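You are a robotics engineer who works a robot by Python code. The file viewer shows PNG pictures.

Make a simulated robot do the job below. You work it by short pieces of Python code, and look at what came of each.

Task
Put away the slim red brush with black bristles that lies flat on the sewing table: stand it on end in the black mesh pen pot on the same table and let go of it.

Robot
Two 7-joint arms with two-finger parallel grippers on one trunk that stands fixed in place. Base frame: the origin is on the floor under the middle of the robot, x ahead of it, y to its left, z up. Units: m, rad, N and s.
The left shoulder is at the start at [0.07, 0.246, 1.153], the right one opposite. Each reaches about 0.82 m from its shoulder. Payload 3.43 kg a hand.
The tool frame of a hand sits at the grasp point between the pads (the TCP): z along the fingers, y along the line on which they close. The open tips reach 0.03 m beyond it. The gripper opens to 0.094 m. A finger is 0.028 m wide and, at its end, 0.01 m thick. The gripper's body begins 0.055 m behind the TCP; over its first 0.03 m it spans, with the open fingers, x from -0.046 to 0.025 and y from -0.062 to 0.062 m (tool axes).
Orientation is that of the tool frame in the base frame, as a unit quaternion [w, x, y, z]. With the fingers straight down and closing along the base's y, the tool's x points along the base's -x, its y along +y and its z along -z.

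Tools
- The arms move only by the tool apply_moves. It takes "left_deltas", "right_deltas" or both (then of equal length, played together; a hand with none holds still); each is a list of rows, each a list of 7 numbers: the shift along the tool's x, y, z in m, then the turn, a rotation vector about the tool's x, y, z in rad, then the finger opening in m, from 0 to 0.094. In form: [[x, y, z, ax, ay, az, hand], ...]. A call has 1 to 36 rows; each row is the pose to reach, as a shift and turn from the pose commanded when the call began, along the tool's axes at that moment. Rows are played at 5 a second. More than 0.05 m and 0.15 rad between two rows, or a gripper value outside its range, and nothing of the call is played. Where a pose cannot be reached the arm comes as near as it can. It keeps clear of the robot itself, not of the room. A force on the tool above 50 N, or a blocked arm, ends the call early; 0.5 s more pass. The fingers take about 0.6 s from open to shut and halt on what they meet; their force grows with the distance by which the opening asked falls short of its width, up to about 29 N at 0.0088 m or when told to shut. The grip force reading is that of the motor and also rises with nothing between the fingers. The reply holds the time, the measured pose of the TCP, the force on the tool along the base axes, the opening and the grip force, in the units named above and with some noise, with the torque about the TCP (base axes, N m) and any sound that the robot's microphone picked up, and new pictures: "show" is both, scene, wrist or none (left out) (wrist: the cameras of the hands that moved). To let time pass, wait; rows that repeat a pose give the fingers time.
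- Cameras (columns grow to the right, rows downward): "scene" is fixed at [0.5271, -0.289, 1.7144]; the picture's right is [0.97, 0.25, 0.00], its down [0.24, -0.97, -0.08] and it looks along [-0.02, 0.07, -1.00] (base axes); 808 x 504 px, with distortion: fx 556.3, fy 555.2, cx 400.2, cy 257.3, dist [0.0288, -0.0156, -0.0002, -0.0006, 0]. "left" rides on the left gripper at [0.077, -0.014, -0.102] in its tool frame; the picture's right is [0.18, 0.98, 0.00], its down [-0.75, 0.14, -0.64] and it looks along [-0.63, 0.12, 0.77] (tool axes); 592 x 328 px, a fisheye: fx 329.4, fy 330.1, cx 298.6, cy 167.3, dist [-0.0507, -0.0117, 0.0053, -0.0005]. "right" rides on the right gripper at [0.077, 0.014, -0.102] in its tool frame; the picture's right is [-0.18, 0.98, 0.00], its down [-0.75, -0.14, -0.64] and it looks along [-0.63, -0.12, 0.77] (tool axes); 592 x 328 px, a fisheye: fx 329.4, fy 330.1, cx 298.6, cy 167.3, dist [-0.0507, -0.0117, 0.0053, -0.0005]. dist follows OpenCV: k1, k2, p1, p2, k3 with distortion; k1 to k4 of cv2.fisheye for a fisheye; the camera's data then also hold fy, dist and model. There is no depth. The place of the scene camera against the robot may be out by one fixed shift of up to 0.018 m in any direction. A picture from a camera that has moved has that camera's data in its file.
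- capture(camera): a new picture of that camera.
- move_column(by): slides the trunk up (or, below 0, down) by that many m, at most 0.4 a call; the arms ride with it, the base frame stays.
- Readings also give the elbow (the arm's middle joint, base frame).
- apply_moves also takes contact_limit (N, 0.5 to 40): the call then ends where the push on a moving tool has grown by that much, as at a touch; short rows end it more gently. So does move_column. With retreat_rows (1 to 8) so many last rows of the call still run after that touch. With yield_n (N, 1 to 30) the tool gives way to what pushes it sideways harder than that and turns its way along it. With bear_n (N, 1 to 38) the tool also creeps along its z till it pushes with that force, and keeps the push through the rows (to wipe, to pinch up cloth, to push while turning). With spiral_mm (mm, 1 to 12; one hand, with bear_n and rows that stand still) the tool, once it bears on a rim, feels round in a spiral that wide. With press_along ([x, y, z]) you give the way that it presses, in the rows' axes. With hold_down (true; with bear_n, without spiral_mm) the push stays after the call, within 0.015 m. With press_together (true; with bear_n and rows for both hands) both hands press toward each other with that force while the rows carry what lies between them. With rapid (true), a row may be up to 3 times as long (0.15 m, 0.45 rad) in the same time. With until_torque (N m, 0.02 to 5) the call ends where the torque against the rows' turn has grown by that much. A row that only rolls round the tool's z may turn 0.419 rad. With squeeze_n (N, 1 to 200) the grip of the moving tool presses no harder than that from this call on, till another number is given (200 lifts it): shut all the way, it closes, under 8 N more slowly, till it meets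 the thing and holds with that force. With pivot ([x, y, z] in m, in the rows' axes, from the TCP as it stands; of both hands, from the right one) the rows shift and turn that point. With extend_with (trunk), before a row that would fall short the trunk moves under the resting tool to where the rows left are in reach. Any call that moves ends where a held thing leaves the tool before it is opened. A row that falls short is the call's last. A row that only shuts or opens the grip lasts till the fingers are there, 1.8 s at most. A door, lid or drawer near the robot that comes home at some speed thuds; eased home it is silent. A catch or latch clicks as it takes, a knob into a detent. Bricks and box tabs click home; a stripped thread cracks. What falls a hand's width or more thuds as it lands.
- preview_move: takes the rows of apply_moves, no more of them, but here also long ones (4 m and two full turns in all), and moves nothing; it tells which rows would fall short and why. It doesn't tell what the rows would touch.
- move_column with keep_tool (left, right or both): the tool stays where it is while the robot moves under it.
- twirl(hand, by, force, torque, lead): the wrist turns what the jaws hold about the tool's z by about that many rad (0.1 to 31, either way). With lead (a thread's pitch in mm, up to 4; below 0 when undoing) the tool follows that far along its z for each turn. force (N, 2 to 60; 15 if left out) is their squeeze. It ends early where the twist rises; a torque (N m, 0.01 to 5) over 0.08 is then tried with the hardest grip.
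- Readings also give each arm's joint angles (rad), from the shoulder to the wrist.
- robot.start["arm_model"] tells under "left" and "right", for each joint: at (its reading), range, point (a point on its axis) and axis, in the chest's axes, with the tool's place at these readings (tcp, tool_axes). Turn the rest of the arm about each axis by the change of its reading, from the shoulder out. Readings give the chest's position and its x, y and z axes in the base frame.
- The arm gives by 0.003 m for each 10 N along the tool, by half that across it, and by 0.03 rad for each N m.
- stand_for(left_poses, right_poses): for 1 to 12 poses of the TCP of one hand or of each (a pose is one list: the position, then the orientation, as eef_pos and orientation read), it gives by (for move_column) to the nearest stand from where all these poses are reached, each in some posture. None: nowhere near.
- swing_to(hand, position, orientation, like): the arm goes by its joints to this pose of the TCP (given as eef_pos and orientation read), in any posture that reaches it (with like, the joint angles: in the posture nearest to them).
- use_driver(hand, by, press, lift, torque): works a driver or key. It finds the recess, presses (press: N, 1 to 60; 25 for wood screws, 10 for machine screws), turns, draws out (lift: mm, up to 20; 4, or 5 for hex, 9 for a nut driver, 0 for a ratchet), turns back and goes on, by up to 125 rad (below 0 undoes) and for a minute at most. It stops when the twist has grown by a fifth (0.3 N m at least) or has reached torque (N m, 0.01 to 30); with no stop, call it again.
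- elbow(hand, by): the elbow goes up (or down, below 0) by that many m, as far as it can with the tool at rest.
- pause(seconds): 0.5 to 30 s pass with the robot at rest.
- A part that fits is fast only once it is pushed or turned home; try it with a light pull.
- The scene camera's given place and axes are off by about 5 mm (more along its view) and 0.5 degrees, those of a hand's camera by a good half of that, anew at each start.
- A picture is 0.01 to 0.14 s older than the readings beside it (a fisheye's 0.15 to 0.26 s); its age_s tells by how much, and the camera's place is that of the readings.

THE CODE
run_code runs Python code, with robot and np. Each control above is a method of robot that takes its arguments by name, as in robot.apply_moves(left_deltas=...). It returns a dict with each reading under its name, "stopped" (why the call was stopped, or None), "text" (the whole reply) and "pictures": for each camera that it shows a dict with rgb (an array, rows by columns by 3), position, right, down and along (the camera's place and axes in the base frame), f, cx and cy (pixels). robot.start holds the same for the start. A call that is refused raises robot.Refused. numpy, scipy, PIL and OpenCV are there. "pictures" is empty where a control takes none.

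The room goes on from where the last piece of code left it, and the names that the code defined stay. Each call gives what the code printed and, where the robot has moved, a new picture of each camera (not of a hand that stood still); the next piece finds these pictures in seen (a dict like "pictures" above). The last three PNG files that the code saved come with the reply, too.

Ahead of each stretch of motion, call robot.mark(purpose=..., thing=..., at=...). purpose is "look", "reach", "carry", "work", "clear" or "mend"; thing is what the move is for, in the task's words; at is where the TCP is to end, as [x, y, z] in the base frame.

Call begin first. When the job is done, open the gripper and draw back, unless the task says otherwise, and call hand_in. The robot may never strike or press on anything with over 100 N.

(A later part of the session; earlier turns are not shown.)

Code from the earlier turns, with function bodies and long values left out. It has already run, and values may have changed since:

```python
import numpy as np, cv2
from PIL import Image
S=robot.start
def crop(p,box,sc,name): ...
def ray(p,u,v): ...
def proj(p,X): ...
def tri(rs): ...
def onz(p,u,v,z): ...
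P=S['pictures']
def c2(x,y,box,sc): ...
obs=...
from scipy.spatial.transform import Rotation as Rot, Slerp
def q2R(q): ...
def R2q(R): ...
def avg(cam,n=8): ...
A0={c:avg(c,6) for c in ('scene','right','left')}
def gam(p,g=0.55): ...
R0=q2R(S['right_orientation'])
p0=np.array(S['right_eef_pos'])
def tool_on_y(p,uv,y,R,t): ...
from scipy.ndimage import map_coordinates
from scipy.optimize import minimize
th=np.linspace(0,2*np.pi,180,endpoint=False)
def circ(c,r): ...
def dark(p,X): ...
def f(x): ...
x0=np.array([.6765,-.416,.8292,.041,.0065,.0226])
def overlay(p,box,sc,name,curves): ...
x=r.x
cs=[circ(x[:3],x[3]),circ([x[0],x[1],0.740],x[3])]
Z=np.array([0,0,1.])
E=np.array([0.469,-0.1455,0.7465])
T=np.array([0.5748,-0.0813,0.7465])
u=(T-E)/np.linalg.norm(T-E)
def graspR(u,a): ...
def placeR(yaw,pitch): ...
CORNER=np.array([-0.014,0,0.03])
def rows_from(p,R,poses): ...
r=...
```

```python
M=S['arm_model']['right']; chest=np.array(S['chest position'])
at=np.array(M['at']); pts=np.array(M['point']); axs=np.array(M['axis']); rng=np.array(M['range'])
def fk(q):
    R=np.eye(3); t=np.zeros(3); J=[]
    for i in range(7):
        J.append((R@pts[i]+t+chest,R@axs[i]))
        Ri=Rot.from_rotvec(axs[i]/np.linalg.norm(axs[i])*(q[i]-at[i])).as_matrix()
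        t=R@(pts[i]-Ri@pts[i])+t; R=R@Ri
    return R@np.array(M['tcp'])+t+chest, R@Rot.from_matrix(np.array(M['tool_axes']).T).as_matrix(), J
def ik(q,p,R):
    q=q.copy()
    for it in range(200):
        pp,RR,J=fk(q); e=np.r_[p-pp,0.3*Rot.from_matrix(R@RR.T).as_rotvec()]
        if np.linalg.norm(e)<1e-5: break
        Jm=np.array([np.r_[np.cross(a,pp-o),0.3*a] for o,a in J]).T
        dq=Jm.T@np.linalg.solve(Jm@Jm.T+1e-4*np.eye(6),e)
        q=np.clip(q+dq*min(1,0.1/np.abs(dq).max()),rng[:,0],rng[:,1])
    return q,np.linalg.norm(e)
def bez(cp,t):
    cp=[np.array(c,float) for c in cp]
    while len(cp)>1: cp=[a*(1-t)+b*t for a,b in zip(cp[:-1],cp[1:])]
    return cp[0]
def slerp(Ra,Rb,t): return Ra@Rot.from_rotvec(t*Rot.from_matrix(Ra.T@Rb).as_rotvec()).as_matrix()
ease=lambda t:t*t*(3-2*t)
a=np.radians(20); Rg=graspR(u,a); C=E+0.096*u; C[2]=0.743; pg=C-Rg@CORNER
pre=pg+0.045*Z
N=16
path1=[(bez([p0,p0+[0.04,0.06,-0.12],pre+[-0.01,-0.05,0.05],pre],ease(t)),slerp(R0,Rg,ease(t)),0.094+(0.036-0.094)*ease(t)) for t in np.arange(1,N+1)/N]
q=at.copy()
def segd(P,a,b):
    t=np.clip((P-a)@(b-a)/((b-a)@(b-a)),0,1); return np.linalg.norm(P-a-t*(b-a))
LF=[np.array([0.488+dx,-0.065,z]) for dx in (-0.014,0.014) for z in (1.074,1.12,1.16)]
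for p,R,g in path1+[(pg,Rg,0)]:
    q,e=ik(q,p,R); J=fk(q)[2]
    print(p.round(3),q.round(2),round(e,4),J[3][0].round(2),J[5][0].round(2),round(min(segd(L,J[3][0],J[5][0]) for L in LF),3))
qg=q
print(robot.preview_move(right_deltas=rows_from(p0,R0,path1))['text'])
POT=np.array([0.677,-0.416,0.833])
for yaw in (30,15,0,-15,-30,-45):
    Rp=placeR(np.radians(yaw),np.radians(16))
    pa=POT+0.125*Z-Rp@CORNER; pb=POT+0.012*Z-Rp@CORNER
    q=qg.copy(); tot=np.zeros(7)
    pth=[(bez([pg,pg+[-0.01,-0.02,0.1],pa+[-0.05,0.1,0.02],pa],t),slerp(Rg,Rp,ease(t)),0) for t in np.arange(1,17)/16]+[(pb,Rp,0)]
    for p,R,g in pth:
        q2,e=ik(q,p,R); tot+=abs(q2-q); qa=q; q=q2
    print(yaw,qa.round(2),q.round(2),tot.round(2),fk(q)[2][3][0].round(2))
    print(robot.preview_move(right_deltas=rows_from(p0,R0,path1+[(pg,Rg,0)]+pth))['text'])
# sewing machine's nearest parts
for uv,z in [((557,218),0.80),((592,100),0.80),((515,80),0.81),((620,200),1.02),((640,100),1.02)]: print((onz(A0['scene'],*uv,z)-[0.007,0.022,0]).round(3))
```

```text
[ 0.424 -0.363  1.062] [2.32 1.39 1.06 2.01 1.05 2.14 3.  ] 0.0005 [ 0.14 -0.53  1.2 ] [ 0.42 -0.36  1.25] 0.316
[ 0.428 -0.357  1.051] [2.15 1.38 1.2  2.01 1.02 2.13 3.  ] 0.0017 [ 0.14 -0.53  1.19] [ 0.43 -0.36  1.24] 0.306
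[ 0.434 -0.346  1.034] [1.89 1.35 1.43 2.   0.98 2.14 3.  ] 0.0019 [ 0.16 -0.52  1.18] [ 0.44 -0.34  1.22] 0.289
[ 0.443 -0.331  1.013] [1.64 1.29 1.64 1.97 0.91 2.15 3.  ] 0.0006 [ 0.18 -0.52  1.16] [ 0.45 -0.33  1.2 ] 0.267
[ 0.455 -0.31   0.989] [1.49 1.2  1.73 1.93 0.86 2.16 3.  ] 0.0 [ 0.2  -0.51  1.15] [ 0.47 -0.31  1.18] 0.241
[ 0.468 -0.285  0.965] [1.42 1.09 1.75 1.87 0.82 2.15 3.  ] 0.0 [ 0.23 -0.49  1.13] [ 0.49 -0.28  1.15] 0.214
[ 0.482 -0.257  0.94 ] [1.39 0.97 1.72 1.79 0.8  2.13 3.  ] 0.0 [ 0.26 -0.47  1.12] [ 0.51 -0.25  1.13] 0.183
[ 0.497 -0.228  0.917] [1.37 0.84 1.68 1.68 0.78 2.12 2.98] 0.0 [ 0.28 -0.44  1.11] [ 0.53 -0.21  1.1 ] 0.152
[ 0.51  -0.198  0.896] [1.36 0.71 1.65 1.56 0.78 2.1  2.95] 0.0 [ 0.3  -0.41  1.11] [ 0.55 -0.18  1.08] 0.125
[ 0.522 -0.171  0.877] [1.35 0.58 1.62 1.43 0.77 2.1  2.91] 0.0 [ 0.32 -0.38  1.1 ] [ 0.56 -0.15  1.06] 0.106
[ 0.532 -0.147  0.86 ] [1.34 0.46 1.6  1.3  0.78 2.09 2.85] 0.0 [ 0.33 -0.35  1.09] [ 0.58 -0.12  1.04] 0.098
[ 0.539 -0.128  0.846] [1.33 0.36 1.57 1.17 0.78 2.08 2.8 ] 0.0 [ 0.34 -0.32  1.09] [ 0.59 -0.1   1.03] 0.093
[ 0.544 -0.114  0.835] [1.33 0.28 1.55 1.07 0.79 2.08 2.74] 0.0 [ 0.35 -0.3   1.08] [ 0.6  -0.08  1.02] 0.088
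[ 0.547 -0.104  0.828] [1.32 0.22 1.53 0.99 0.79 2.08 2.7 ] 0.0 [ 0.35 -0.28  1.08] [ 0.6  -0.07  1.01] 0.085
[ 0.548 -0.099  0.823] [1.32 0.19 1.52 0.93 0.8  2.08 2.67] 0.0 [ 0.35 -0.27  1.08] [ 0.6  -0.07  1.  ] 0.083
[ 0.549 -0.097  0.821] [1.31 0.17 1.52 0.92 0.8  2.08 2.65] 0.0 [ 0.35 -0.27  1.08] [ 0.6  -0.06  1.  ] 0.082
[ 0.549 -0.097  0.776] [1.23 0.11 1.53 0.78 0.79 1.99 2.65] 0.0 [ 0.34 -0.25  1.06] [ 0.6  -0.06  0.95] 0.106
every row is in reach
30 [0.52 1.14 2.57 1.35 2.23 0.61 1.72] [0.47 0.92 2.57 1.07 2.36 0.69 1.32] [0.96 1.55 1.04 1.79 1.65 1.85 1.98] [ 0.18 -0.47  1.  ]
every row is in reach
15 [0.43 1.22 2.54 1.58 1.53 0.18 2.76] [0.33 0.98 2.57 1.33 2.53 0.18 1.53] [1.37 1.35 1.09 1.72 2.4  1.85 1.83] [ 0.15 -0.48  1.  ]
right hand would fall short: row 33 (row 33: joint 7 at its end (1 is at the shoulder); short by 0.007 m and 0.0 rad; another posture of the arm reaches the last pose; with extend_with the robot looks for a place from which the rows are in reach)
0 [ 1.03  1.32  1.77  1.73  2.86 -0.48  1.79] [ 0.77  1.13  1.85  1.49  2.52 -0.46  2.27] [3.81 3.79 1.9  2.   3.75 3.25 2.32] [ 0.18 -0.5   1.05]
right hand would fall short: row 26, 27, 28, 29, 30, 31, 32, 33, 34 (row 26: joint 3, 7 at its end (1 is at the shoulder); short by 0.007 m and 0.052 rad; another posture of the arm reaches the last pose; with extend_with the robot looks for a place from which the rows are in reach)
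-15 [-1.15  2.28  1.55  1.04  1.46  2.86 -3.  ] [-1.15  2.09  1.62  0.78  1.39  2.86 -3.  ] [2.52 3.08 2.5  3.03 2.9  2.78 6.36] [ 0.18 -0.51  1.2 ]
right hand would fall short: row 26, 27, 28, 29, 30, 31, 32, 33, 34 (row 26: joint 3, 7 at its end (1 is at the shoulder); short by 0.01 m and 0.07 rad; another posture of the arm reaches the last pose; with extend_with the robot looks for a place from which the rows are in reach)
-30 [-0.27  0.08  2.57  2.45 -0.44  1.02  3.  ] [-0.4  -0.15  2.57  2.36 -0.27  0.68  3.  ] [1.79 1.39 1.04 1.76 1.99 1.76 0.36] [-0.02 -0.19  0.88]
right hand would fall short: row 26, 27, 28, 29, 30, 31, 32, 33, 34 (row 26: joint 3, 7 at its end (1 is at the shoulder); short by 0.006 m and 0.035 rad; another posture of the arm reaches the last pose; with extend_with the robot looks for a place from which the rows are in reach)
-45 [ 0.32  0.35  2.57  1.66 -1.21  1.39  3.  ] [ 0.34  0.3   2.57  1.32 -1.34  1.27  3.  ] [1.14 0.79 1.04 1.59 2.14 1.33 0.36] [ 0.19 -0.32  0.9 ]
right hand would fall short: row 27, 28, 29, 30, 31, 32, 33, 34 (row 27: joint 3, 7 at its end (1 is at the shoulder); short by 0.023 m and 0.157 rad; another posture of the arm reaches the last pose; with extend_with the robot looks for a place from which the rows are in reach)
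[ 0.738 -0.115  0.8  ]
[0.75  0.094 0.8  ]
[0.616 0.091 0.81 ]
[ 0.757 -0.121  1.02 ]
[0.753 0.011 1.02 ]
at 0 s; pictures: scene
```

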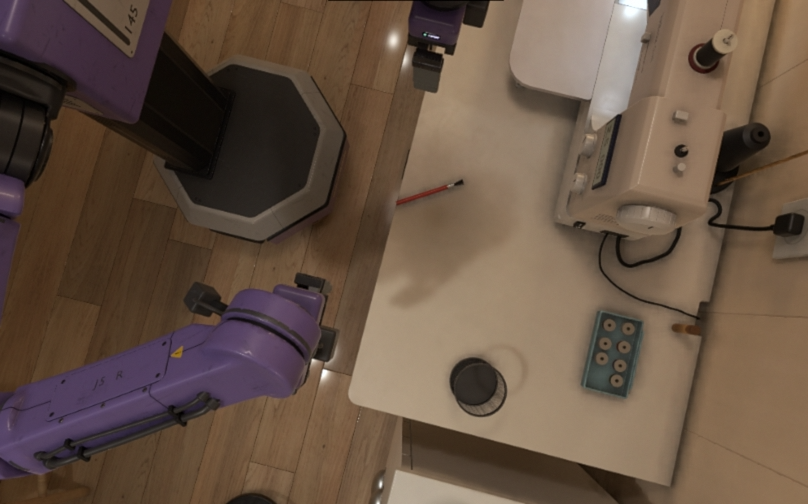

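```python
yawb=np.arctan2(u[1],u[0])
def uv_(y): return np.array([np.cos(y),np.sin(y),0])
N=16
def mk1():
    out=[]
    for t in np.arange(1,N+1)/N:
        s=ease(t)
        out.append((bez([p0,p0+[0.04,0.08,-0.10],pre+[-0.01,-0.05,0.04],pre],s),graspR(uv_(yawb*ease(min(1,t/0.7))),a*ease(np.clip((t-0.15)/0.85,0,1))),0.094+(0.036-0.094)*s))
    return out
path1=mk1(); q=at.copy()
for p,R,g in path1+[(pg,Rg,0)]:
    q,e=ik(q,p,R); J=fk(q)[2]
    print(p.round(3),q.round(2),round(e,4),J[3][0].round(2),round(min(segd(L,J[3][0],J[5][0]) for L in LF),3))
qg=q
rw=np.array(rows_from(p0,R0,path1)); d=np.diff(np.vstack([np.zeros(7),rw]),axis=0)
print(np.linalg.norm(d[:,:3],axis=1).max(),np.linalg.norm(d[:,3:6],axis=1).max())
for yaw in (31,38,45,55):
    Rp=placeR(np.radians(yaw),np.radians(16))
    pa=POT+0.125*Z+0.02*uv_(np.radians(yaw))-Rp@CORNER; pb=pa-0.113*Z
    q=qg.copy(); tot=np.zeros(7)
    pth=[(bez([pg,pg+[-0.01,-0.02,0.1],pa+[-0.05,0.1,0.02],pa],t),slerp(Rg,Rp,ease(t)),0) for t in np.arange(1,17)/16]+[(pb,Rp,0)]
    for p,R,g in pth:
        q2,e=ik(q,p,R); tot+=abs(q2-q); qa=q; q=q2
    print(yaw,qa.round(2),q.round(2),tot.round(2),fk(q)[2][3][0].round(2))
    print(robot.preview_move(right_deltas=rows_from(p0,R0,path1+[(pg,Rg,0)]+pth))['text'])
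```

```text
[ 0.424 -0.363  1.062] [2.33 1.39 1.04 2.01 1.05 2.13 3.  ] 0.0003 [ 0.14 -0.53  1.2 ] 0.316
[ 0.428 -0.355  1.053] [2.21 1.37 1.14 2.02 1.05 2.1  3.  ] 0.0012 [ 0.14 -0.53  1.19] 0.305
[ 0.434 -0.342  1.038] [2.02 1.35 1.3  2.02 1.03 2.07 3.  ] 0.0017 [ 0.16 -0.52  1.19] 0.288
[ 0.443 -0.324  1.019] [1.84 1.3  1.43 2.   1.01 2.04 3.  ] 0.0009 [ 0.17 -0.52  1.18] 0.265
[ 0.455 -0.302  0.996] [1.73 1.21 1.49 1.97 1.   2.01 3.  ] 0.0002 [ 0.2  -0.51  1.17] 0.238
[ 0.468 -0.277  0.972] [1.67 1.11 1.47 1.91 1.   1.96 3.  ] 0.0 [ 0.23 -0.49  1.17] 0.208
[ 0.482 -0.249  0.946] [1.63 0.98 1.45 1.83 1.   1.92 2.99] 0.0 [ 0.25 -0.47  1.16] 0.178
[ 0.497 -0.22   0.921] [1.58 0.85 1.43 1.72 1.01 1.9  2.97] 0.0 [ 0.28 -0.44  1.15] 0.146
[ 0.51  -0.192  0.897] [1.54 0.71 1.41 1.6  1.01 1.88 2.93] 0.0 [ 0.31 -0.41  1.14] 0.118
[ 0.522 -0.167  0.876] [1.51 0.58 1.39 1.46 1.01 1.88 2.89] 0.0 [ 0.33 -0.38  1.13] 0.099
[ 0.532 -0.144  0.858] [1.48 0.46 1.38 1.32 1.02 1.89 2.85] 0.0 [ 0.34 -0.35  1.12] 0.093
[ 0.539 -0.127  0.844] [1.46 0.36 1.36 1.19 1.03 1.9  2.82] 0.0 [ 0.35 -0.32  1.12] 0.089
[ 0.544 -0.113  0.834] [1.44 0.27 1.35 1.08 1.04 1.92 2.78] 0.0 [ 0.35 -0.3   1.11] 0.085
[ 0.547 -0.104  0.826] [1.42 0.21 1.33 0.99 1.05 1.94 2.75] 0.0 [ 0.35 -0.28  1.1 ] 0.082
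[ 0.548 -0.099  0.822] [1.42 0.17 1.33 0.94 1.05 1.95 2.73] 0.0 [ 0.35 -0.27  1.1 ] 0.079
[ 0.549 -0.097  0.821] [1.41 0.16 1.32 0.92 1.05 1.95 2.72] 0.0 [ 0.36 -0.26  1.1 ] 0.078
[ 0.549 -0.097  0.776] [1.32 0.1  1.32 0.78 1.04 1.88 2.7 ] 0.0 [ 0.35 -0.25  1.07] 0.1
0.040829075683037494 0.07800899896074714
31 [0.65 1.1  2.44 1.28 2.25 0.62 1.69] [0.55 0.86 2.52 0.98 2.31 0.73 1.31] [1.02 1.56 1.2  1.78 1.53 1.77 1.99] [ 0.2  -0.46  0.99]
every row is in reach
38 [0.8  1.08 2.29 1.14 2.34 0.83 1.48] [0.72 0.85 2.33 0.8  2.39 0.95 1.13] [0.88 1.55 1.01 1.88 1.46 1.7  2.06] [ 0.22 -0.45  1.01]
every row is in reach
45 [0.89 1.01 2.24 0.97 2.28 1.07 1.33] [0.87 0.74 2.24 0.51 2.29 1.25 0.96] [0.77 1.57 0.93 2.08 1.35 1.69 2.11] [ 0.26 -0.43  1.02]
every row is in reach
55 [1.07 0.85 2.15 0.61 2.14 1.47 1.07] [1.01 0.62 2.17 0.21 2.12 1.58 0.76] [0.78 1.57 0.91 2.25 1.23 1.6  2.19] [ 0.29 -0.4   1.04]
right hand would fall short: row 34 (row 34: the arm is stretched; short by 0.058 m and 0.0 rad; the last pose is in reach with the trunk moved by -0.1 m; with extend_with the robot looks for a place from which the rows are in reach)
at 0 s; pictures: scene
```

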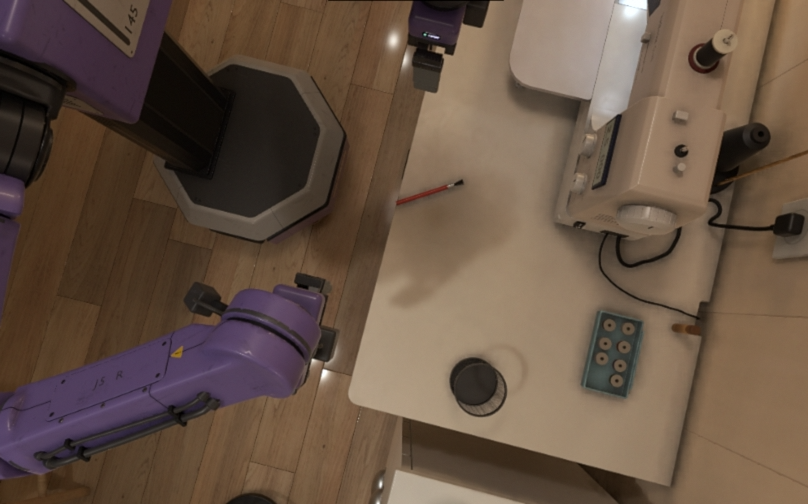

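```python
pre=pg+0.028*Z
N=16
path1=[]
for t in np.arange(1,N+1)/N:
    s=ease(t)
    path1.append((bez([p0,p0+[0.04,0.08,-0.11],pre+[-0.015,-0.06,0.04],pre],s),graspR(uv_(yawb*s),a*s),0.094+(0.034-0.094)*s))
rw=rows_from(p0,R0,path1)
pv=robot.preview_move(right_deltas=rw)['text']; print(pv)
assert 'every row' in pv
robot.mark(purpose="reach",thing="slim red brush with black bristles",at=[float(v) for v in pg])
r=robot.apply_moves(right_deltas=rw); print(r['text'])
cmd_p,cmd_R=path1[-1][0],path1[-1][1]
```

```text
every row is in reach
clock: 3.8
left_eef_pos: [0.4883, -0.0029, 1.1038]
left_orientation: [0.0, 0.0, 1.0, 0.0]
left_contact_force: [0.3, 0.0, 0.0]
left_torque: [-0.02, 0.01, 0.01]
left_grip_width: 0.094
left_grip_force: 0.0
left_joint angles: [2.608, -0.112, 0.628, 1.45, 0.166, -1.422, 1.096]
left_elbow: [0.2365, 0.1984, 1.3876]
right_eef_pos: [0.5484, -0.0975, 0.8036]
right_orientation: [-0.166, -0.265, 0.949, -0.046]
right_contact_force: [0.4, -0.6, 1.0]
right_torque: [0.03, 0.03, 0.0]
right_grip_width: 0.0344
right_grip_force: 0.1
right_joint angles: [1.274, 0.162, 1.538, 0.885, 0.777, 2.044, 2.656]
right_elbow: [0.3472, -0.2628, 1.0667]
right joints allow a turn about the tool's z of: [0.349, -5.76]
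trunk travel left (down, up): [-0.733, 0.107]
chest position: [0.0002, -0.0001, 1.1537]
chest axes: [[1.0, 0.0, -0.0002], [0.0, 1.0, 0.0001], [0.0002, -0.0001, 1.0]]
at 4 s; pictures: scene, right
```

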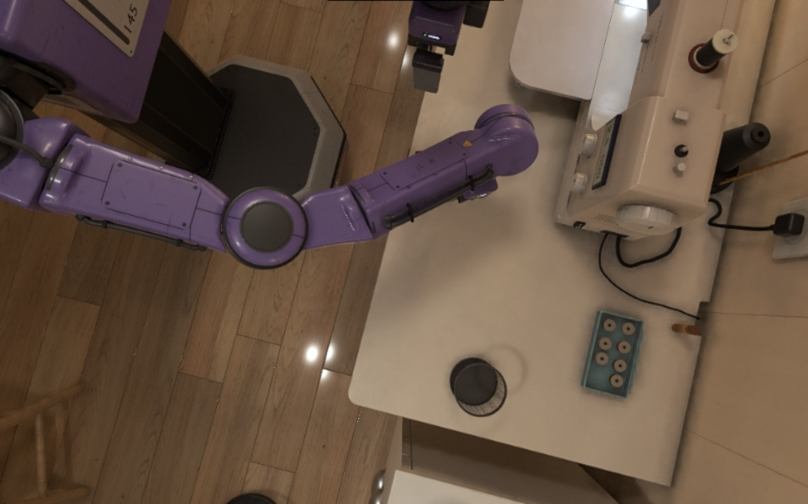

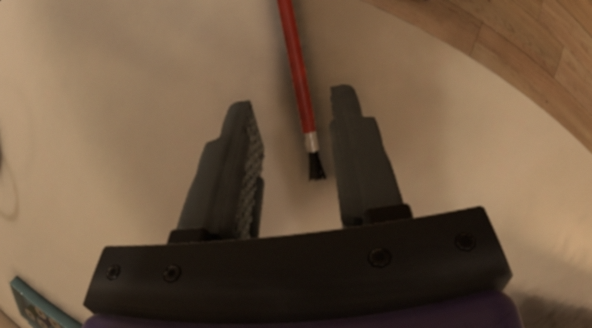

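```python
r1=r
A1={c:avg(c,6) for c in ('right','left')}
print({k:v for k,v in A1['right'].items() if k!='rgb'})
crop(gam(A1['right'],0.7),(210,70,390,200),7,'a.png')
crop(gam(A1['left'],0.7),(100,0,400,200),4,'b.png')
crop(gam(A1['right'],0.7),(250,0,340,80),8,'c.png')
```

```text
{'position': array([ 0.5074, -0.106 ,  0.924 ]), 'right': array([-0.3617,  0.9303, -0.0607]), 'down': array([0.8645, 0.3591, 0.3516]), 'along': array([ 0.3489,  0.0747, -0.9342]), 'f': 329.4, 'cx': 298.6, 'cy': 167.3, 'fy': 330.1, 'dist': array([-0.0507, -0.0117,  0.0053, -0.0005]), 'model': 'fisheye', 'age_s': 0.216}
at 4 s; pictures: a.png, b.png, c.png
```

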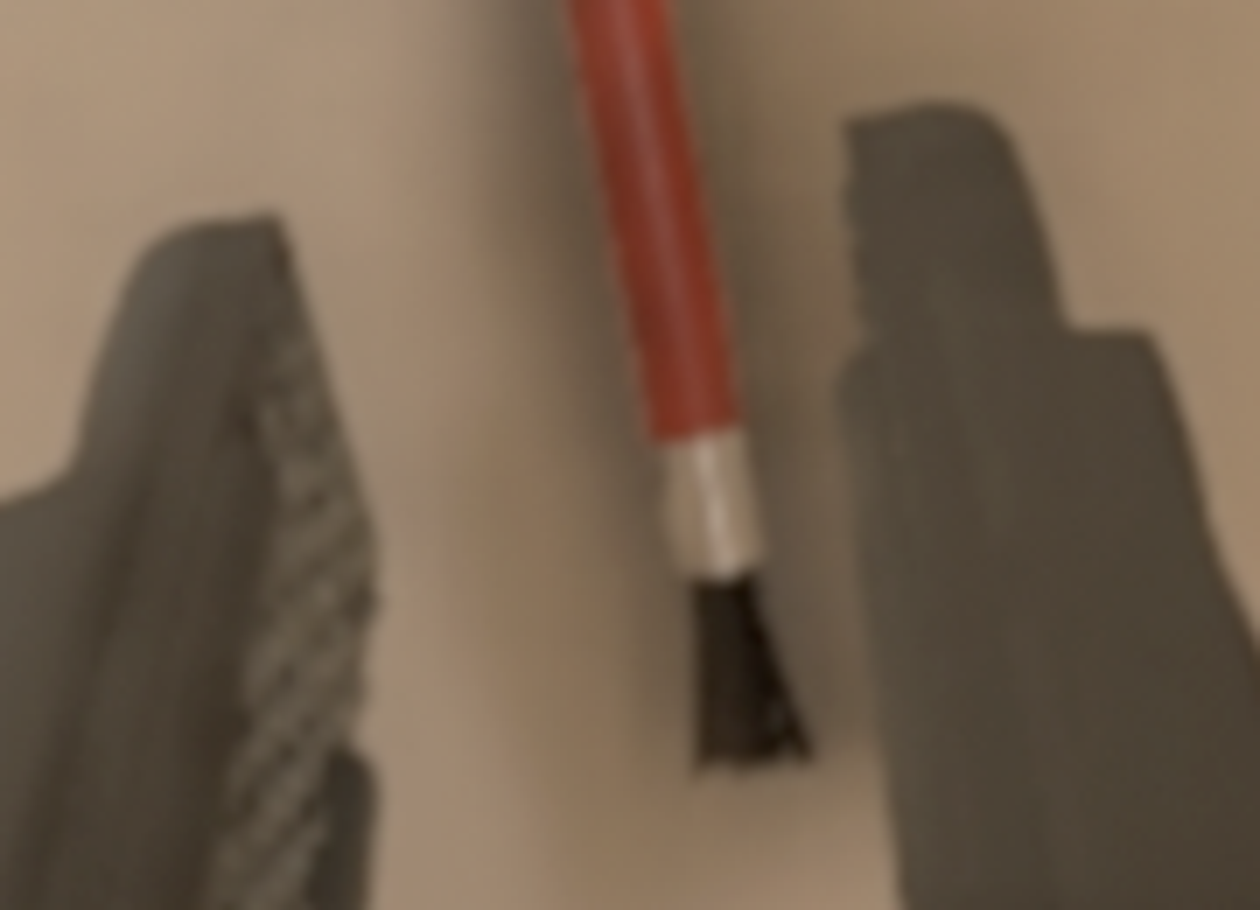

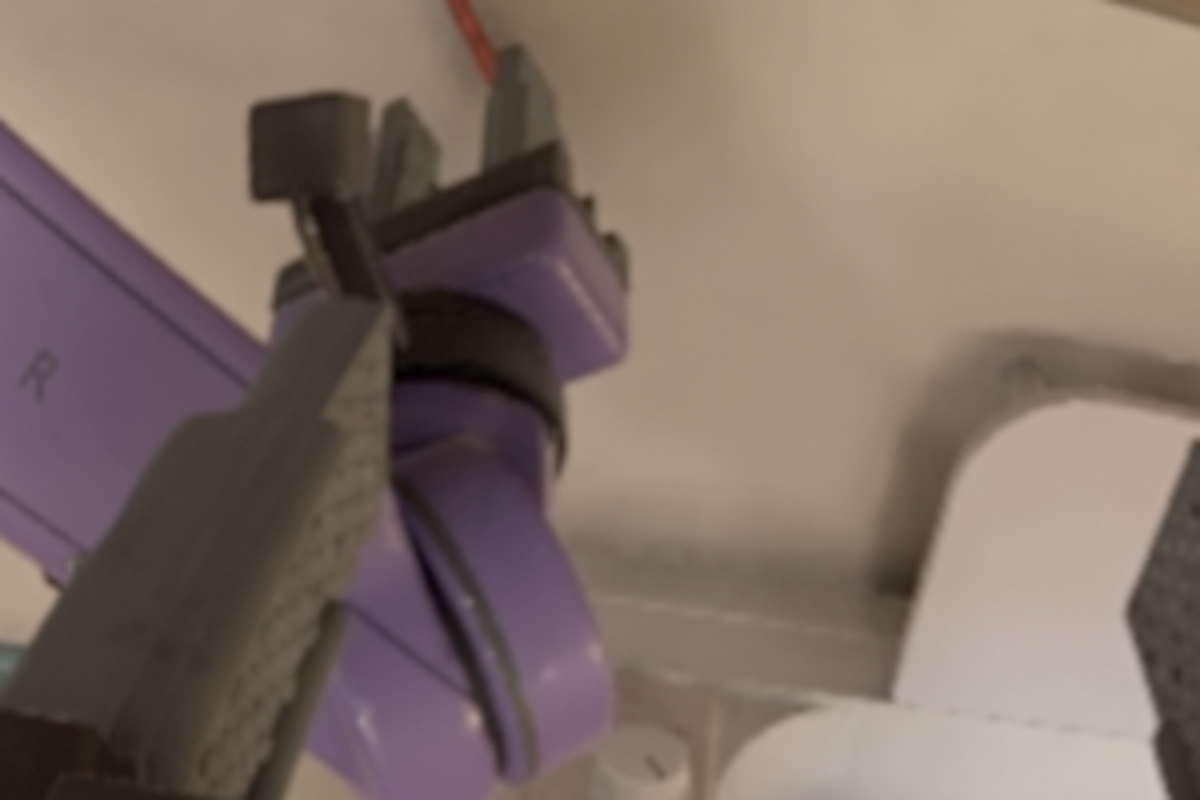

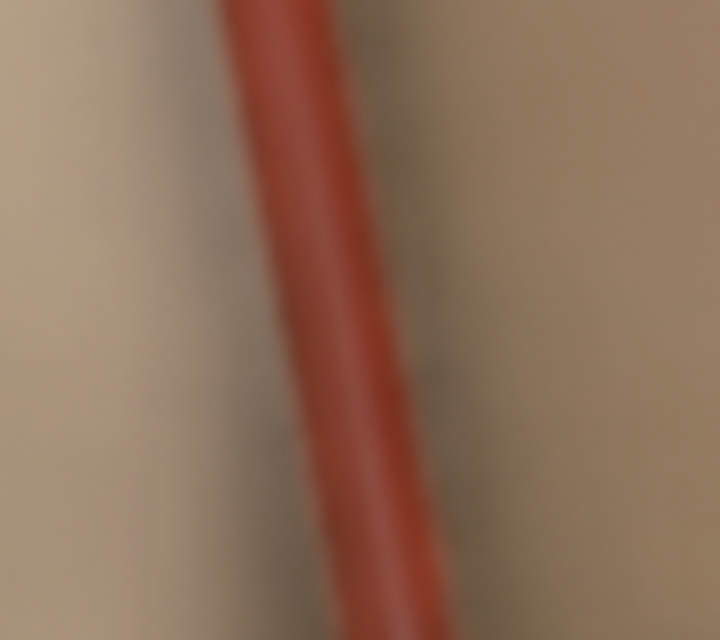

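```python
from scipy.optimize import least_squares
R1=cmd_R; p1=np.array(r1['right_eef_pos'])
print(np.degrees(Rot.from_matrix(q2R(r1['right_orientation'])@cmd_R.T).as_rotvec()))
def corr(p,x):
    Rc=np.stack([p['right'],p['down'],p['along']],1)
    q=dict(p); q['position']=p['position']+Rc@x[:3]; Rn=Rc@Rot.from_rotvec(x[3:6]).as_matrix()
    q['right'],q['down'],q['along']=Rn.T; return q
fo=[(A0['right'],R0,p0,(1,1,.0941),c2(108,115,(380,60),6)),(A0['right'],R0,p0,(-1,1,.0941),c2(117,432,(380,60),6)),
    (A0['right'],R0,p0,(1,-1,.0941),c2(655,80,(80,100),6)),(A0['right'],R0,p0,(-1,-1,.0941),c2(765,345,(80,100),6)),
    (A1['right'],R1,p1,(1,1,.0342),c2(843,120,(210,70),7)),(A1['right'],R1,p1,(1,-1,.0342),c2(278,213,(210,70),7)),(A1['right'],R1,p1,(-1,-1,.0342),c2(382,555,(210,70),7))]
o1={'tip':c2(753,768,(210,70),7),'ferr':c2(697,437,(210,70),7),'ferr2':c2(720,575,(210,70),7)}
names=list(obs)
def res(x):
    cr,cl,cs=x[:6],x[6:12],x[12:18]; hw,tz,dy=x[18:21]; X=x[21:].reshape(-1,3)
    out=[]
    for p,R,t,(sx,sy,w),uv in fo:
        out+=list((proj(corr(p,cr),t+R@np.array([sx*hw,sy*(w/2+dy),tz]))[0]-uv)/0.7)
    for k,Xk in zip(names,X):
        for c,cc in (('right',cr),('left',cl),('scene',cs)):
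            out+=list((proj(corr(P[c],cc),Xk)[0]-obs[k][c])/0.6)
        if k in o1: out+=list((proj(corr(A1['right'],cr),Xk)[0]-o1[k])/0.8)
    out+=list(cr[:3]/.003)+list(cr[3:]/.005)+list(cl[:3]/.003)+list(cl[3:]/.005)+list(cs[:3]/.012)+list(cs[3:]/.009)
    out+=[(hw-.014)/.001,(tz-.03)/.0015,dy/.0005]
    return np.array(out)
X0=np.array([tri([ray(P[c],*obs[k][c]) for c in ('left','right')])[0] for k in names])
sol=least_squares(res,np.r_[np.zeros(18),.014,.03,0,X0.ravel()],x_scale=1e-3)
x=sol.x; cr,cl,cs=x[:6],x[6:12],x[12:18]
np.set_printoptions(suppress=True,precision=4)
print(cr,cl,cs,x[18:21]); print(dict(zip(names,x[21:].reshape(-1,3)))); print(sol.fun.round(1))
print(np.sqrt(np.diag(np.linalg.inv(sol.jac.T@sol.jac)))[21:].reshape(-1,3))
XX=dict(zip(names,x[21:].reshape(-1,3))); zb=XX['ferr'][2]
c1=corr(A1['right'],cr)
F=onz(c1,*o1['ferr'],zb); H=onz(c1,*c2(277,4,(250,0),8),zb); E2=onz(corr(P['right'],cr),*c2(202,110,(440,10),10),zb); E3=onz(corr(P['scene'],cs),*c2(162,432,(380,160),10),zb)
print(F,H,E2,E3,np.degrees(np.arctan2(*(F-H)[[1,0]])),np.linalg.norm(F-E2),np.linalg.norm(F-E3))
print('dia',np.linalg.norm(onz(c1,*c2(648,437,(210,70),7),zb)-onz(c1,*c2(740,422,(210,70),7),zb)))
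```

```text
[ 0.11949884 -0.1228958  -0.05252404]
[ 0.0014 -0.0009  0.0039  0.0018  0.0066 -0.0064] [ 0.0025  0.0008 -0.0004 -0.0005  0.0026  0.0006] [-0.007   0.0102  0.0003 -0.006  -0.0047  0.0001] [0.0136 0.0292 0.0004]
{'tip': array([ 0.5753, -0.0771,  0.7431]), 'ferr': array([ 0.5507, -0.0921,  0.7448]), 'ferr2': array([ 0.5608, -0.0859,  0.7444]), 'potb': array([ 0.676 , -0.4109,  0.7389]), 'pott': array([ 0.6755, -0.411 ,  0.8295])}
[ 0.7  1.2 -0.2 -1.1  0.7  0.5  1.1  2.  -0.8 -0.7 -0.3 -1.  -0.9 -0.7
  0.5  0.4  0.6  0.4 -0.1  0.5 -0.2 -0.4 -0.  -0.2 -0.1 -0.1  0.1 -0.4
 -0.1  0.  -0.1 -0.4 -0.2 -0.3 -0.1 -0.1 -0.   0.4 -0.   0.3  0.2 -0.3
 -0.1  0.   0.1 -0.4 -0.3  0.4  0.1  0.   0.5 -0.3  1.3  0.4  1.3 -1.3
  0.8  0.3 -0.1 -0.1  0.5  0.1 -0.6  0.9  0.  -0.7 -0.5  0.  -0.4 -0.5
  0.8]
[[0.0016 0.0007 0.0041]
 [0.0012 0.0005 0.004 ]
 [0.0014 0.0006 0.0041]
 [0.003  0.002  0.0046]
 [0.0029 0.0018 0.0036]]
[ 0.5507 -0.092   0.7448] [ 0.4882 -0.1313  0.7448] [ 0.4685 -0.144   0.7448] [ 0.4702 -0.1433  0.7448] 32.157464688681635 0.09722792636385068 0.09548206946018506
dia 0.007318426928023041
at 4 s; pictures: none, as the robot has not moved
```

```python
yawb=np.radians(32.2); u=uv_(yawb); Rg=graspR(u,a)
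C=F+0.006*u
c0=cmd_p+cmd_R@CORNER; print(c0)
zs=[0.7665,0.762,0.7575,0.753,0.7495,0.747]+list(np.arange(0.7455,0.7325,-0.0012))
path2=[]
for i,z in enumerate(zs):
    s=min(1,(i+1)/4); R=slerp(cmd_R,Rg,s); c=c0*(1-s)+C*s; c[2]=z
    path2.append((c-R@CORNER,R,0.034+(0.022-0.034)*s))
robot.mark(purpose="reach",thing="slim red brush with black bristles",at=[float(v) for v in np.r_[C[:2],0.741]-Rg@CORNER])
r=robot.apply_moves(right_deltas=rows_from(cmd_p,cmd_R,path2),contact_limit=2.5); print(r['text'])
print('corner',np.array(r['right_eef_pos'])+q2R(r['right_orientation'])@CORNER)
```

```text
[ 0.5511 -0.0957  0.771 ]
clock: 7.1
left_eef_pos: [0.4881, -0.0027, 1.1038]
left_orientation: [0.0, 0.0, 1.0, 0.0]
left_contact_force: [0.5, -0.8, 0.9]
left_torque: [0.04, 0.01, 0.0]
left_grip_width: 0.094
left_grip_force: 0.1
left_joint angles: [2.608, -0.112, 0.628, 1.45, 0.166, -1.422, 1.096]
left_elbow: [0.2365, 0.1984, 1.3876]
right_eef_pos: [0.5542, -0.0894, 0.7734]
right_orientation: [-0.167, -0.273, 0.946, -0.048]
right_contact_force: [0.3, -0.2, 0.2]
right_torque: [0.02, 0.02, -0.04]
right_grip_width: 0.0219
right_grip_force: 0.1
right_joint angles: [1.227, 0.061, 1.531, 0.709, 0.777, 1.979, 2.606]
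right_elbow: [0.3415, -0.2307, 1.054]
right joints allow a turn about the tool's z of: [0.524, -5.585]
trunk travel left (down, up): [-0.734, 0.106]
chest position: [0.0, -0.0, 1.1537]
chest axes: [[1.0, 0.0, 0.0], [0.0, 1.0, 0.0], [0.0, 0.0, 1.0]]
stopped in row 14 (right hand): the force on the tool changed by as much as was asked; the commanded pose now lies on the row's line, as far along as the tool got
corner [ 0.5566 -0.0879  0.7404]
at 7 s; pictures: scene, right
```

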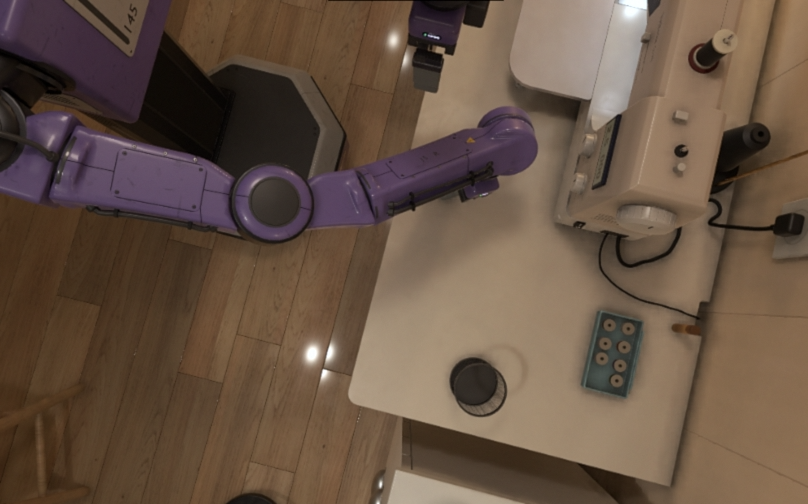

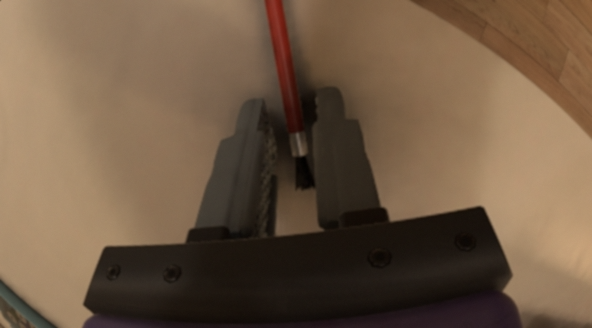

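```python
r2=r; p2=np.array(r['right_eef_pos']); R2=q2R(r['right_orientation'])
A2=avg('right',6); c2p=corr(A2,cr)
def line(a,b,n=30): return np.linspace(a,b,n)
cs_=[p2+line([.014,y,.03],[-.014,y,.03])@R2.T for y in (-.011,0,.011)]
overlay(gam(c2p,0.6),(230,70,370,210),7,'a.png',cs_)
```

```text
at 7 s; pictures: a.png
```

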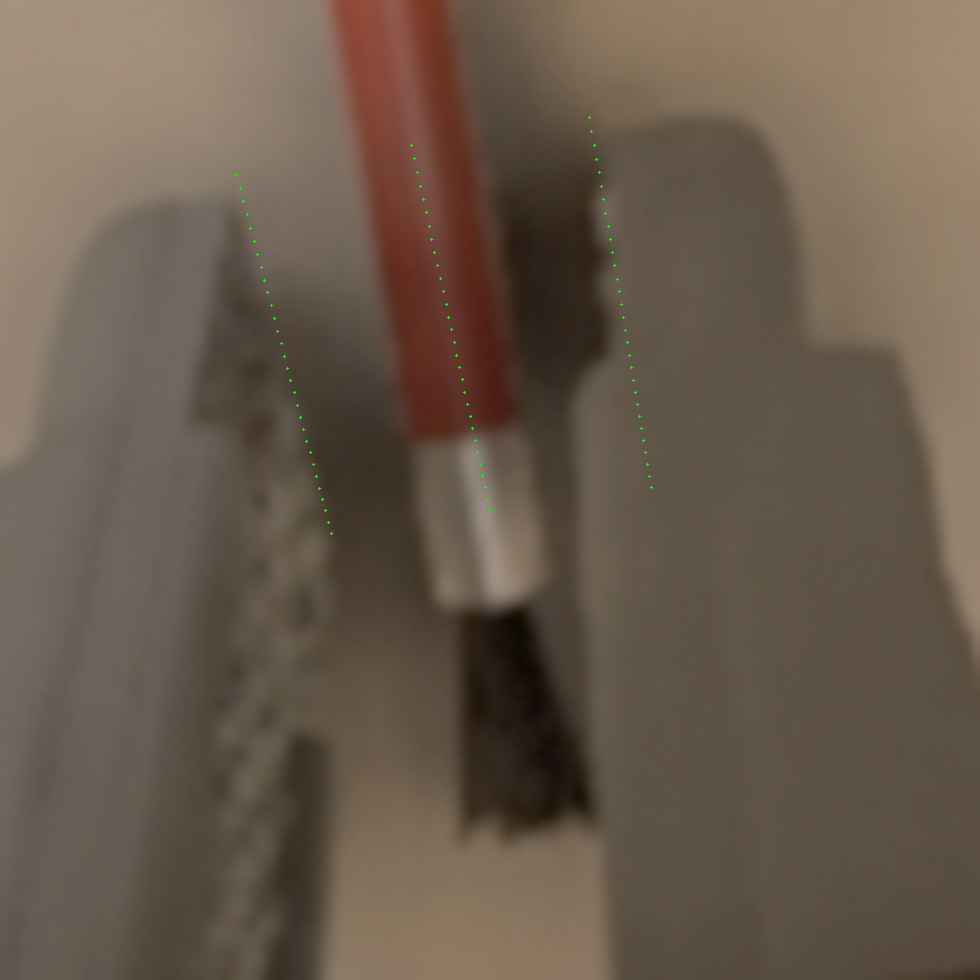

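```python
robot.mark(purpose="reach",thing="slim red brush with black bristles",at=[float(v) for v in p2])
r=robot.apply_moves(right_deltas=[[0,0,0,0,0,0,0.0]],squeeze_n=14); print(r['text'])
```

```text
clock: 8.1
left_eef_pos: [0.4882, -0.0028, 1.1039]
left_orientation: [0.0, 0.0, 1.0, 0.0]
left_contact_force: [0.4, 0.2, 0.1]
left_mean force: [0.19, 0.0, 0.05]
left_torque: [-0.01, -0.01, 0.0]
left_grip_width: 0.094
left_grip_force: 0.0
left_joint angles: [2.608, -0.112, 0.628, 1.45, 0.166, -1.422, 1.096]
left_elbow: [0.2365, 0.1984, 1.3876]
right_eef_pos: [0.5531, -0.0907, 0.7733]
right_orientation: [-0.167, -0.273, 0.946, -0.048]
right_contact_force: [0.8, 0.1, 1.0]
right_mean force: [-0.05, -0.08, 0.39]
right_torque: [0.0, -0.01, 0.02]
right_grip_width: 0.0069
right_grip_force: 22.1
right_joint angles: [1.227, 0.061, 1.531, 0.712, 0.777, 1.979, 2.608]
right_elbow: [0.3449, -0.2342, 1.0589]
right joints allow a turn about the tool's z of: [0.524, -5.585]
trunk travel left (down, up): [-0.734, 0.106]
chest position: [0.0001, -0.0001, 1.1537]
chest axes: [[1.0, 0.0, -0.0001], [0.0, 1.0, 0.0001], [0.0001, -0.0001, 1.0]]
at 8 s; pictures: scene, right
```

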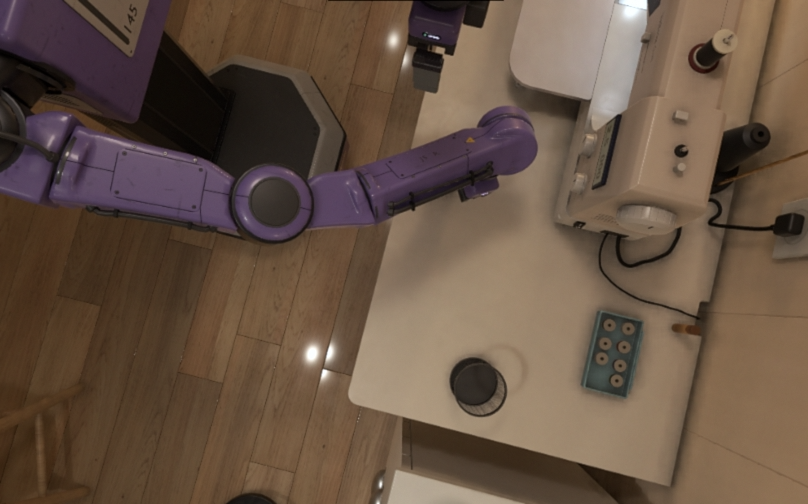

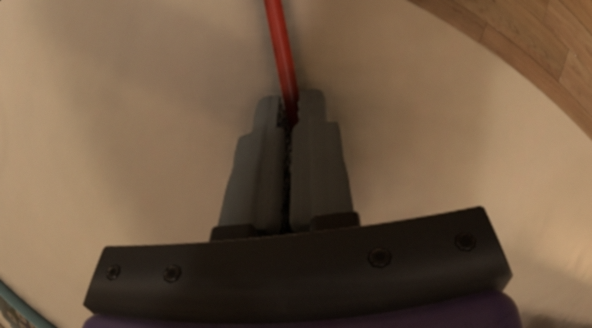

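```python
p3=np.array(r['right_eef_pos']); cmd_R=Rg; cmd_p=np.r_[path2[-1][0][:2],p3[2]]; print(cmd_p,p3)
A3=avg('right',3)
Et=Rg.T@(np.r_[(F-0.0964*u)[:2],0.7438]-cmd_p); Tt=Rg.T@(np.r_[(F+0.029*u)[:2],0.7438]-cmd_p); print(Et,Tt)
POT=np.array([0.6757,-0.411,0.833])
Rp=placeR(yawb,np.radians(15))
base=POT+0.014*u
pa=np.r_[base[:2],POT[2]+0.022]-Rp@Et; print(pa)
N=24; path3=[]
for t in np.arange(1,N+1)/N:
    s=ease(t)
    path3.append((bez([cmd_p,cmd_p+[0,-0.005,0.06],cmd_p+[0.03,-0.15,0.12],pa+[-0.005,0.02,0.055],pa],s),slerp(Rg,Rp,ease(np.clip((t-0.2)/0.7,0,1))),0.0))
q=np.array(r['right_joint angles'])
for p,R,g in path3:
    q,e=ik(q,p,R); J=fk(q)[2]; En=p+R@Et
    print(p.round(3),q.round(2),round(e,4),'end',En.round(3),'dpot',round(np.linalg.norm((En-POT)[:2]),3),'left',round(min(segd(L,J[3][0],J[5][0]) for L in LF),3))
rw=np.array(rows_from(cmd_p,cmd_R,path3)); d=np.diff(np.vstack([np.zeros(7),rw]),axis=0)
print(np.linalg.norm(d[:,:3],axis=1).max(),np.linalg.norm(d[:,3:6],axis=1).max())
print(robot.preview_move(right_deltas=rows_from(cmd_p,cmd_R,path3+[(pa-0.04*k*Z,Rp,0) for k in (1,2,3)]))['text'])
```

```text
[ 0.5533 -0.0904  0.7733] [ 0.5531 -0.0907  0.7733]
[ 0.0834 -0.      0.0618] [-0.0344  0.      0.0189]
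[ 0.6553 -0.4238  0.9516]
[ 0.553 -0.091  0.775] [1.23 0.06 1.53 0.71 0.78 1.98 2.6 ] 0.0 end [ 0.469 -0.144  0.745] dpot 0.338 left 0.101
[ 0.553 -0.091  0.778] [1.24 0.07 1.53 0.72 0.78 1.99 2.61] 0.0 end [ 0.469 -0.144  0.749] dpot 0.337 left 0.1
[ 0.554 -0.093  0.784] [1.25 0.08 1.53 0.75 0.78 2.   2.61] 0.0 end [ 0.469 -0.146  0.754] dpot 0.336 left 0.097
[ 0.554 -0.096  0.791] [1.26 0.1  1.53 0.78 0.78 2.02 2.61] 0.0 end [ 0.47  -0.149  0.762] dpot 0.333 left 0.096
[ 0.556 -0.102  0.8  ] [1.28 0.13 1.53 0.82 0.78 2.04 2.61] 0.0 end [ 0.471 -0.156  0.771] dpot 0.327 left 0.095
[ 0.558 -0.112  0.811] [1.29 0.19 1.54 0.9  0.78 2.04 2.62] 0.0 end [ 0.474 -0.165  0.78 ] dpot 0.318 left 0.097
[ 0.561 -0.126  0.824] [1.3  0.29 1.57 1.02 0.78 2.01 2.66] 0.0 end [ 0.479 -0.177  0.787] dpot 0.305 left 0.104
[ 0.565 -0.143  0.838] [1.31 0.4  1.61 1.15 0.77 1.96 2.7 ] 0.0 end [ 0.486 -0.193  0.793] dpot 0.289 left 0.113
[ 0.571 -0.165  0.853] [1.29 0.52 1.67 1.28 0.77 1.89 2.74] 0.0 end [ 0.496 -0.212  0.799] dpot 0.268 left 0.127
[ 0.578 -0.19   0.869] [1.27 0.64 1.74 1.4  0.77 1.79 2.77] 0.0 end [ 0.509 -0.234  0.805] dpot 0.243 left 0.147
[ 0.586 -0.218  0.886] [1.23 0.77 1.82 1.5  0.8  1.68 2.78] 0.0 end [ 0.525 -0.256  0.812] dpot 0.216 left 0.179
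[ 0.595 -0.247  0.903] [1.17 0.89 1.91 1.57 0.85 1.54 2.77] 0.0 end [ 0.543 -0.28   0.819] dpot 0.186 left 0.217
[ 0.605 -0.277  0.919] [1.1  0.99 2.01 1.61 0.93 1.38 2.75] 0.0 end [ 0.564 -0.302  0.827] dpot 0.156 left 0.258
[ 0.614 -0.306  0.933] [1.02 1.08 2.1  1.63 1.05 1.2  2.71] 0.0 end [ 0.585 -0.324  0.835] dpot 0.126 left 0.299
[ 0.623 -0.332  0.945] [0.93 1.14 2.19 1.61 1.2  1.02 2.64] 0.0 end [ 0.607 -0.343  0.844] dpot 0.097 left 0.336
[ 0.632 -0.356  0.955] [0.85 1.18 2.26 1.58 1.39 0.86 2.53] 0.0 end [ 0.627 -0.359  0.851] dpot 0.071 left 0.369
[ 0.639 -0.377  0.961] [0.76 1.2  2.34 1.53 1.6  0.74 2.36] 0.0 end [ 0.645 -0.373  0.858] dpot 0.049 left 0.397
[ 0.645 -0.393  0.964] [0.67 1.18 2.43 1.47 1.8  0.67 2.16] 0.0 end [ 0.66  -0.383  0.862] dpot 0.032 left 0.419
[ 0.649 -0.405  0.965] [0.59 1.15 2.53 1.42 1.96 0.65 1.98] 0.0 end [ 0.672 -0.39   0.865] dpot 0.021 left 0.436
[ 0.652 -0.413  0.963] [0.55 1.12 2.57 1.37 2.09 0.65 1.82] 0.0 end [ 0.681 -0.395  0.865] dpot 0.016 left 0.447
[ 0.654 -0.419  0.959] [0.55 1.11 2.57 1.34 2.19 0.65 1.71] 0.0 end [ 0.686 -0.399  0.862] dpot 0.016 left 0.453
[ 0.655 -0.422  0.955] [0.55 1.1  2.57 1.32 2.21 0.66 1.68] 0.0 end [ 0.687 -0.402  0.859] dpot 0.015 left 0.456
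[ 0.655 -0.423  0.953] [0.55 1.09 2.57 1.31 2.21 0.66 1.66] 0.0 end [ 0.687 -0.403  0.856] dpot 0.014 left 0.458
[ 0.655 -0.424  0.952] [0.55 1.09 2.57 1.3  2.22 0.67 1.66] 0.0 end [ 0.688 -0.404  0.855] dpot 0.014 left 0.458
0.03497738550375113 0.14767765132703925
every row is in reach
at 8 s; pictures: scene
```

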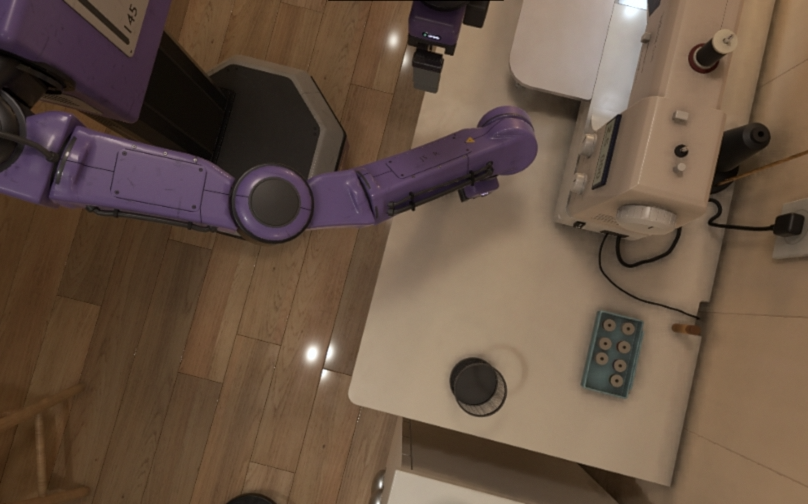

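```python
yawp=np.radians(36); fdir=uv_(yawp); Rp=placeR(yawp,np.radians(15))
base=POT+0.014*fdir
pa=np.r_[base[:2],POT[2]+0.022]-Rp@Et
N=26; path3=[]
for t in np.arange(1,N+1)/N:
    s=ease(t)
    path3.append((bez([cmd_p,cmd_p+[0,-0.005,0.06],cmd_p+[0.025,-0.15,0.145],pa+[-0.005,0.025,0.065],pa],s),slerp(Rg,Rp,ease(np.clip((t-0.2)/0.72,0,1))),0.0))
rw=rows_from(cmd_p,cmd_R,path3)
pv=robot.preview_move(right_deltas=rows_from(cmd_p,cmd_R,path3+[(pa-0.04*k*Z,Rp,0) for k in (1,2,3)]))['text']; print(pv); assert 'every row' in pv
robot.mark(purpose="carry",thing="slim red brush with black bristles",at=[float(v) for v in pa-0.112*Z])
r=robot.apply_moves(right_deltas=rw); print(r['text'])
cmd_p,cmd_R=pa,Rp
```

```text
every row is in reach
clock: 13.5
left_eef_pos: [0.4883, -0.003, 1.1038]
left_orientation: [0.0, 0.0, 1.0, 0.0]
left_contact_force: [-0.4, 0.1, -0.1]
left_torque: [-0.02, 0.04, -0.03]
left_grip_width: 0.094
left_grip_force: 0.1
left_joint angles: [2.609, -0.11, 0.628, 1.45, 0.166, -1.422, 1.096]
left_elbow: [0.2365, 0.1984, 1.3876]
right_eef_pos: [0.6558, -0.4241, 0.9522]
right_orientation: [0.578, -0.246, 0.755, 0.189]
right_contact_force: [-0.5, -0.1, -0.4]
right_torque: [0.01, 0.03, 0.02]
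right_grip_width: 0.0069
right_grip_force: 22.1
right_joint angles: [0.737, 1.14, 2.297, 1.227, 2.443, 0.738, 1.47]
right_elbow: [0.1793, -0.499, 1.0617]
right joints allow a turn about the tool's z of: [1.745, -4.538]
trunk travel left (down, up): [-0.734, 0.106]
chest position: [0.0002, -0.0003, 1.1536]
chest axes: [[1.0, 0.0, -0.0002], [0.0, 1.0, 0.0003], [0.0002, -0.0003, 1.0]]
at 13 s; pictures: scene, right
```

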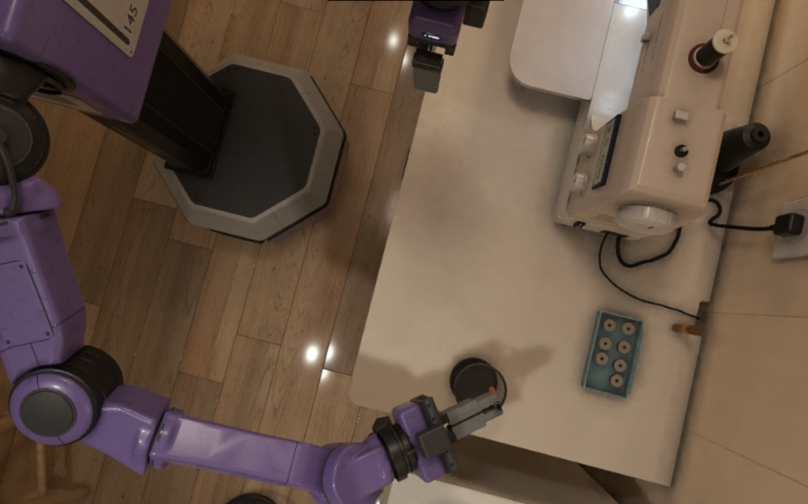

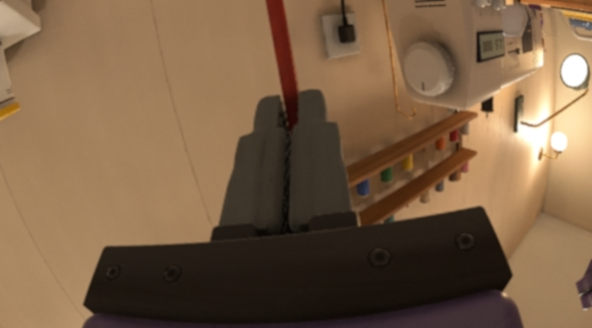

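```python
A4={c:avg(c,5) for c in ('scene','left')}
p4=np.array(r['right_eef_pos'])
cv=[p4+line(Et,Tt,12)@Rp.T,circ([POT[0],POT[1],0.8305],0.040)[::3],circ([POT[0],POT[1],0.7403],0.040)[::3]]
overlay(gam(corr(A4['left'],cl),0.7),(0,40,130,200),7,'a.png',cv)
overlay(gam(corr(A4['scene'],cs),0.7),(400,335,540,465),7,'b.png',cv)
crop(gam(A4['scene'],0.7),(280,380,680,504),3,'c.png')
```

```text
at 13 s; pictures: a.png, b.png, c.png
```

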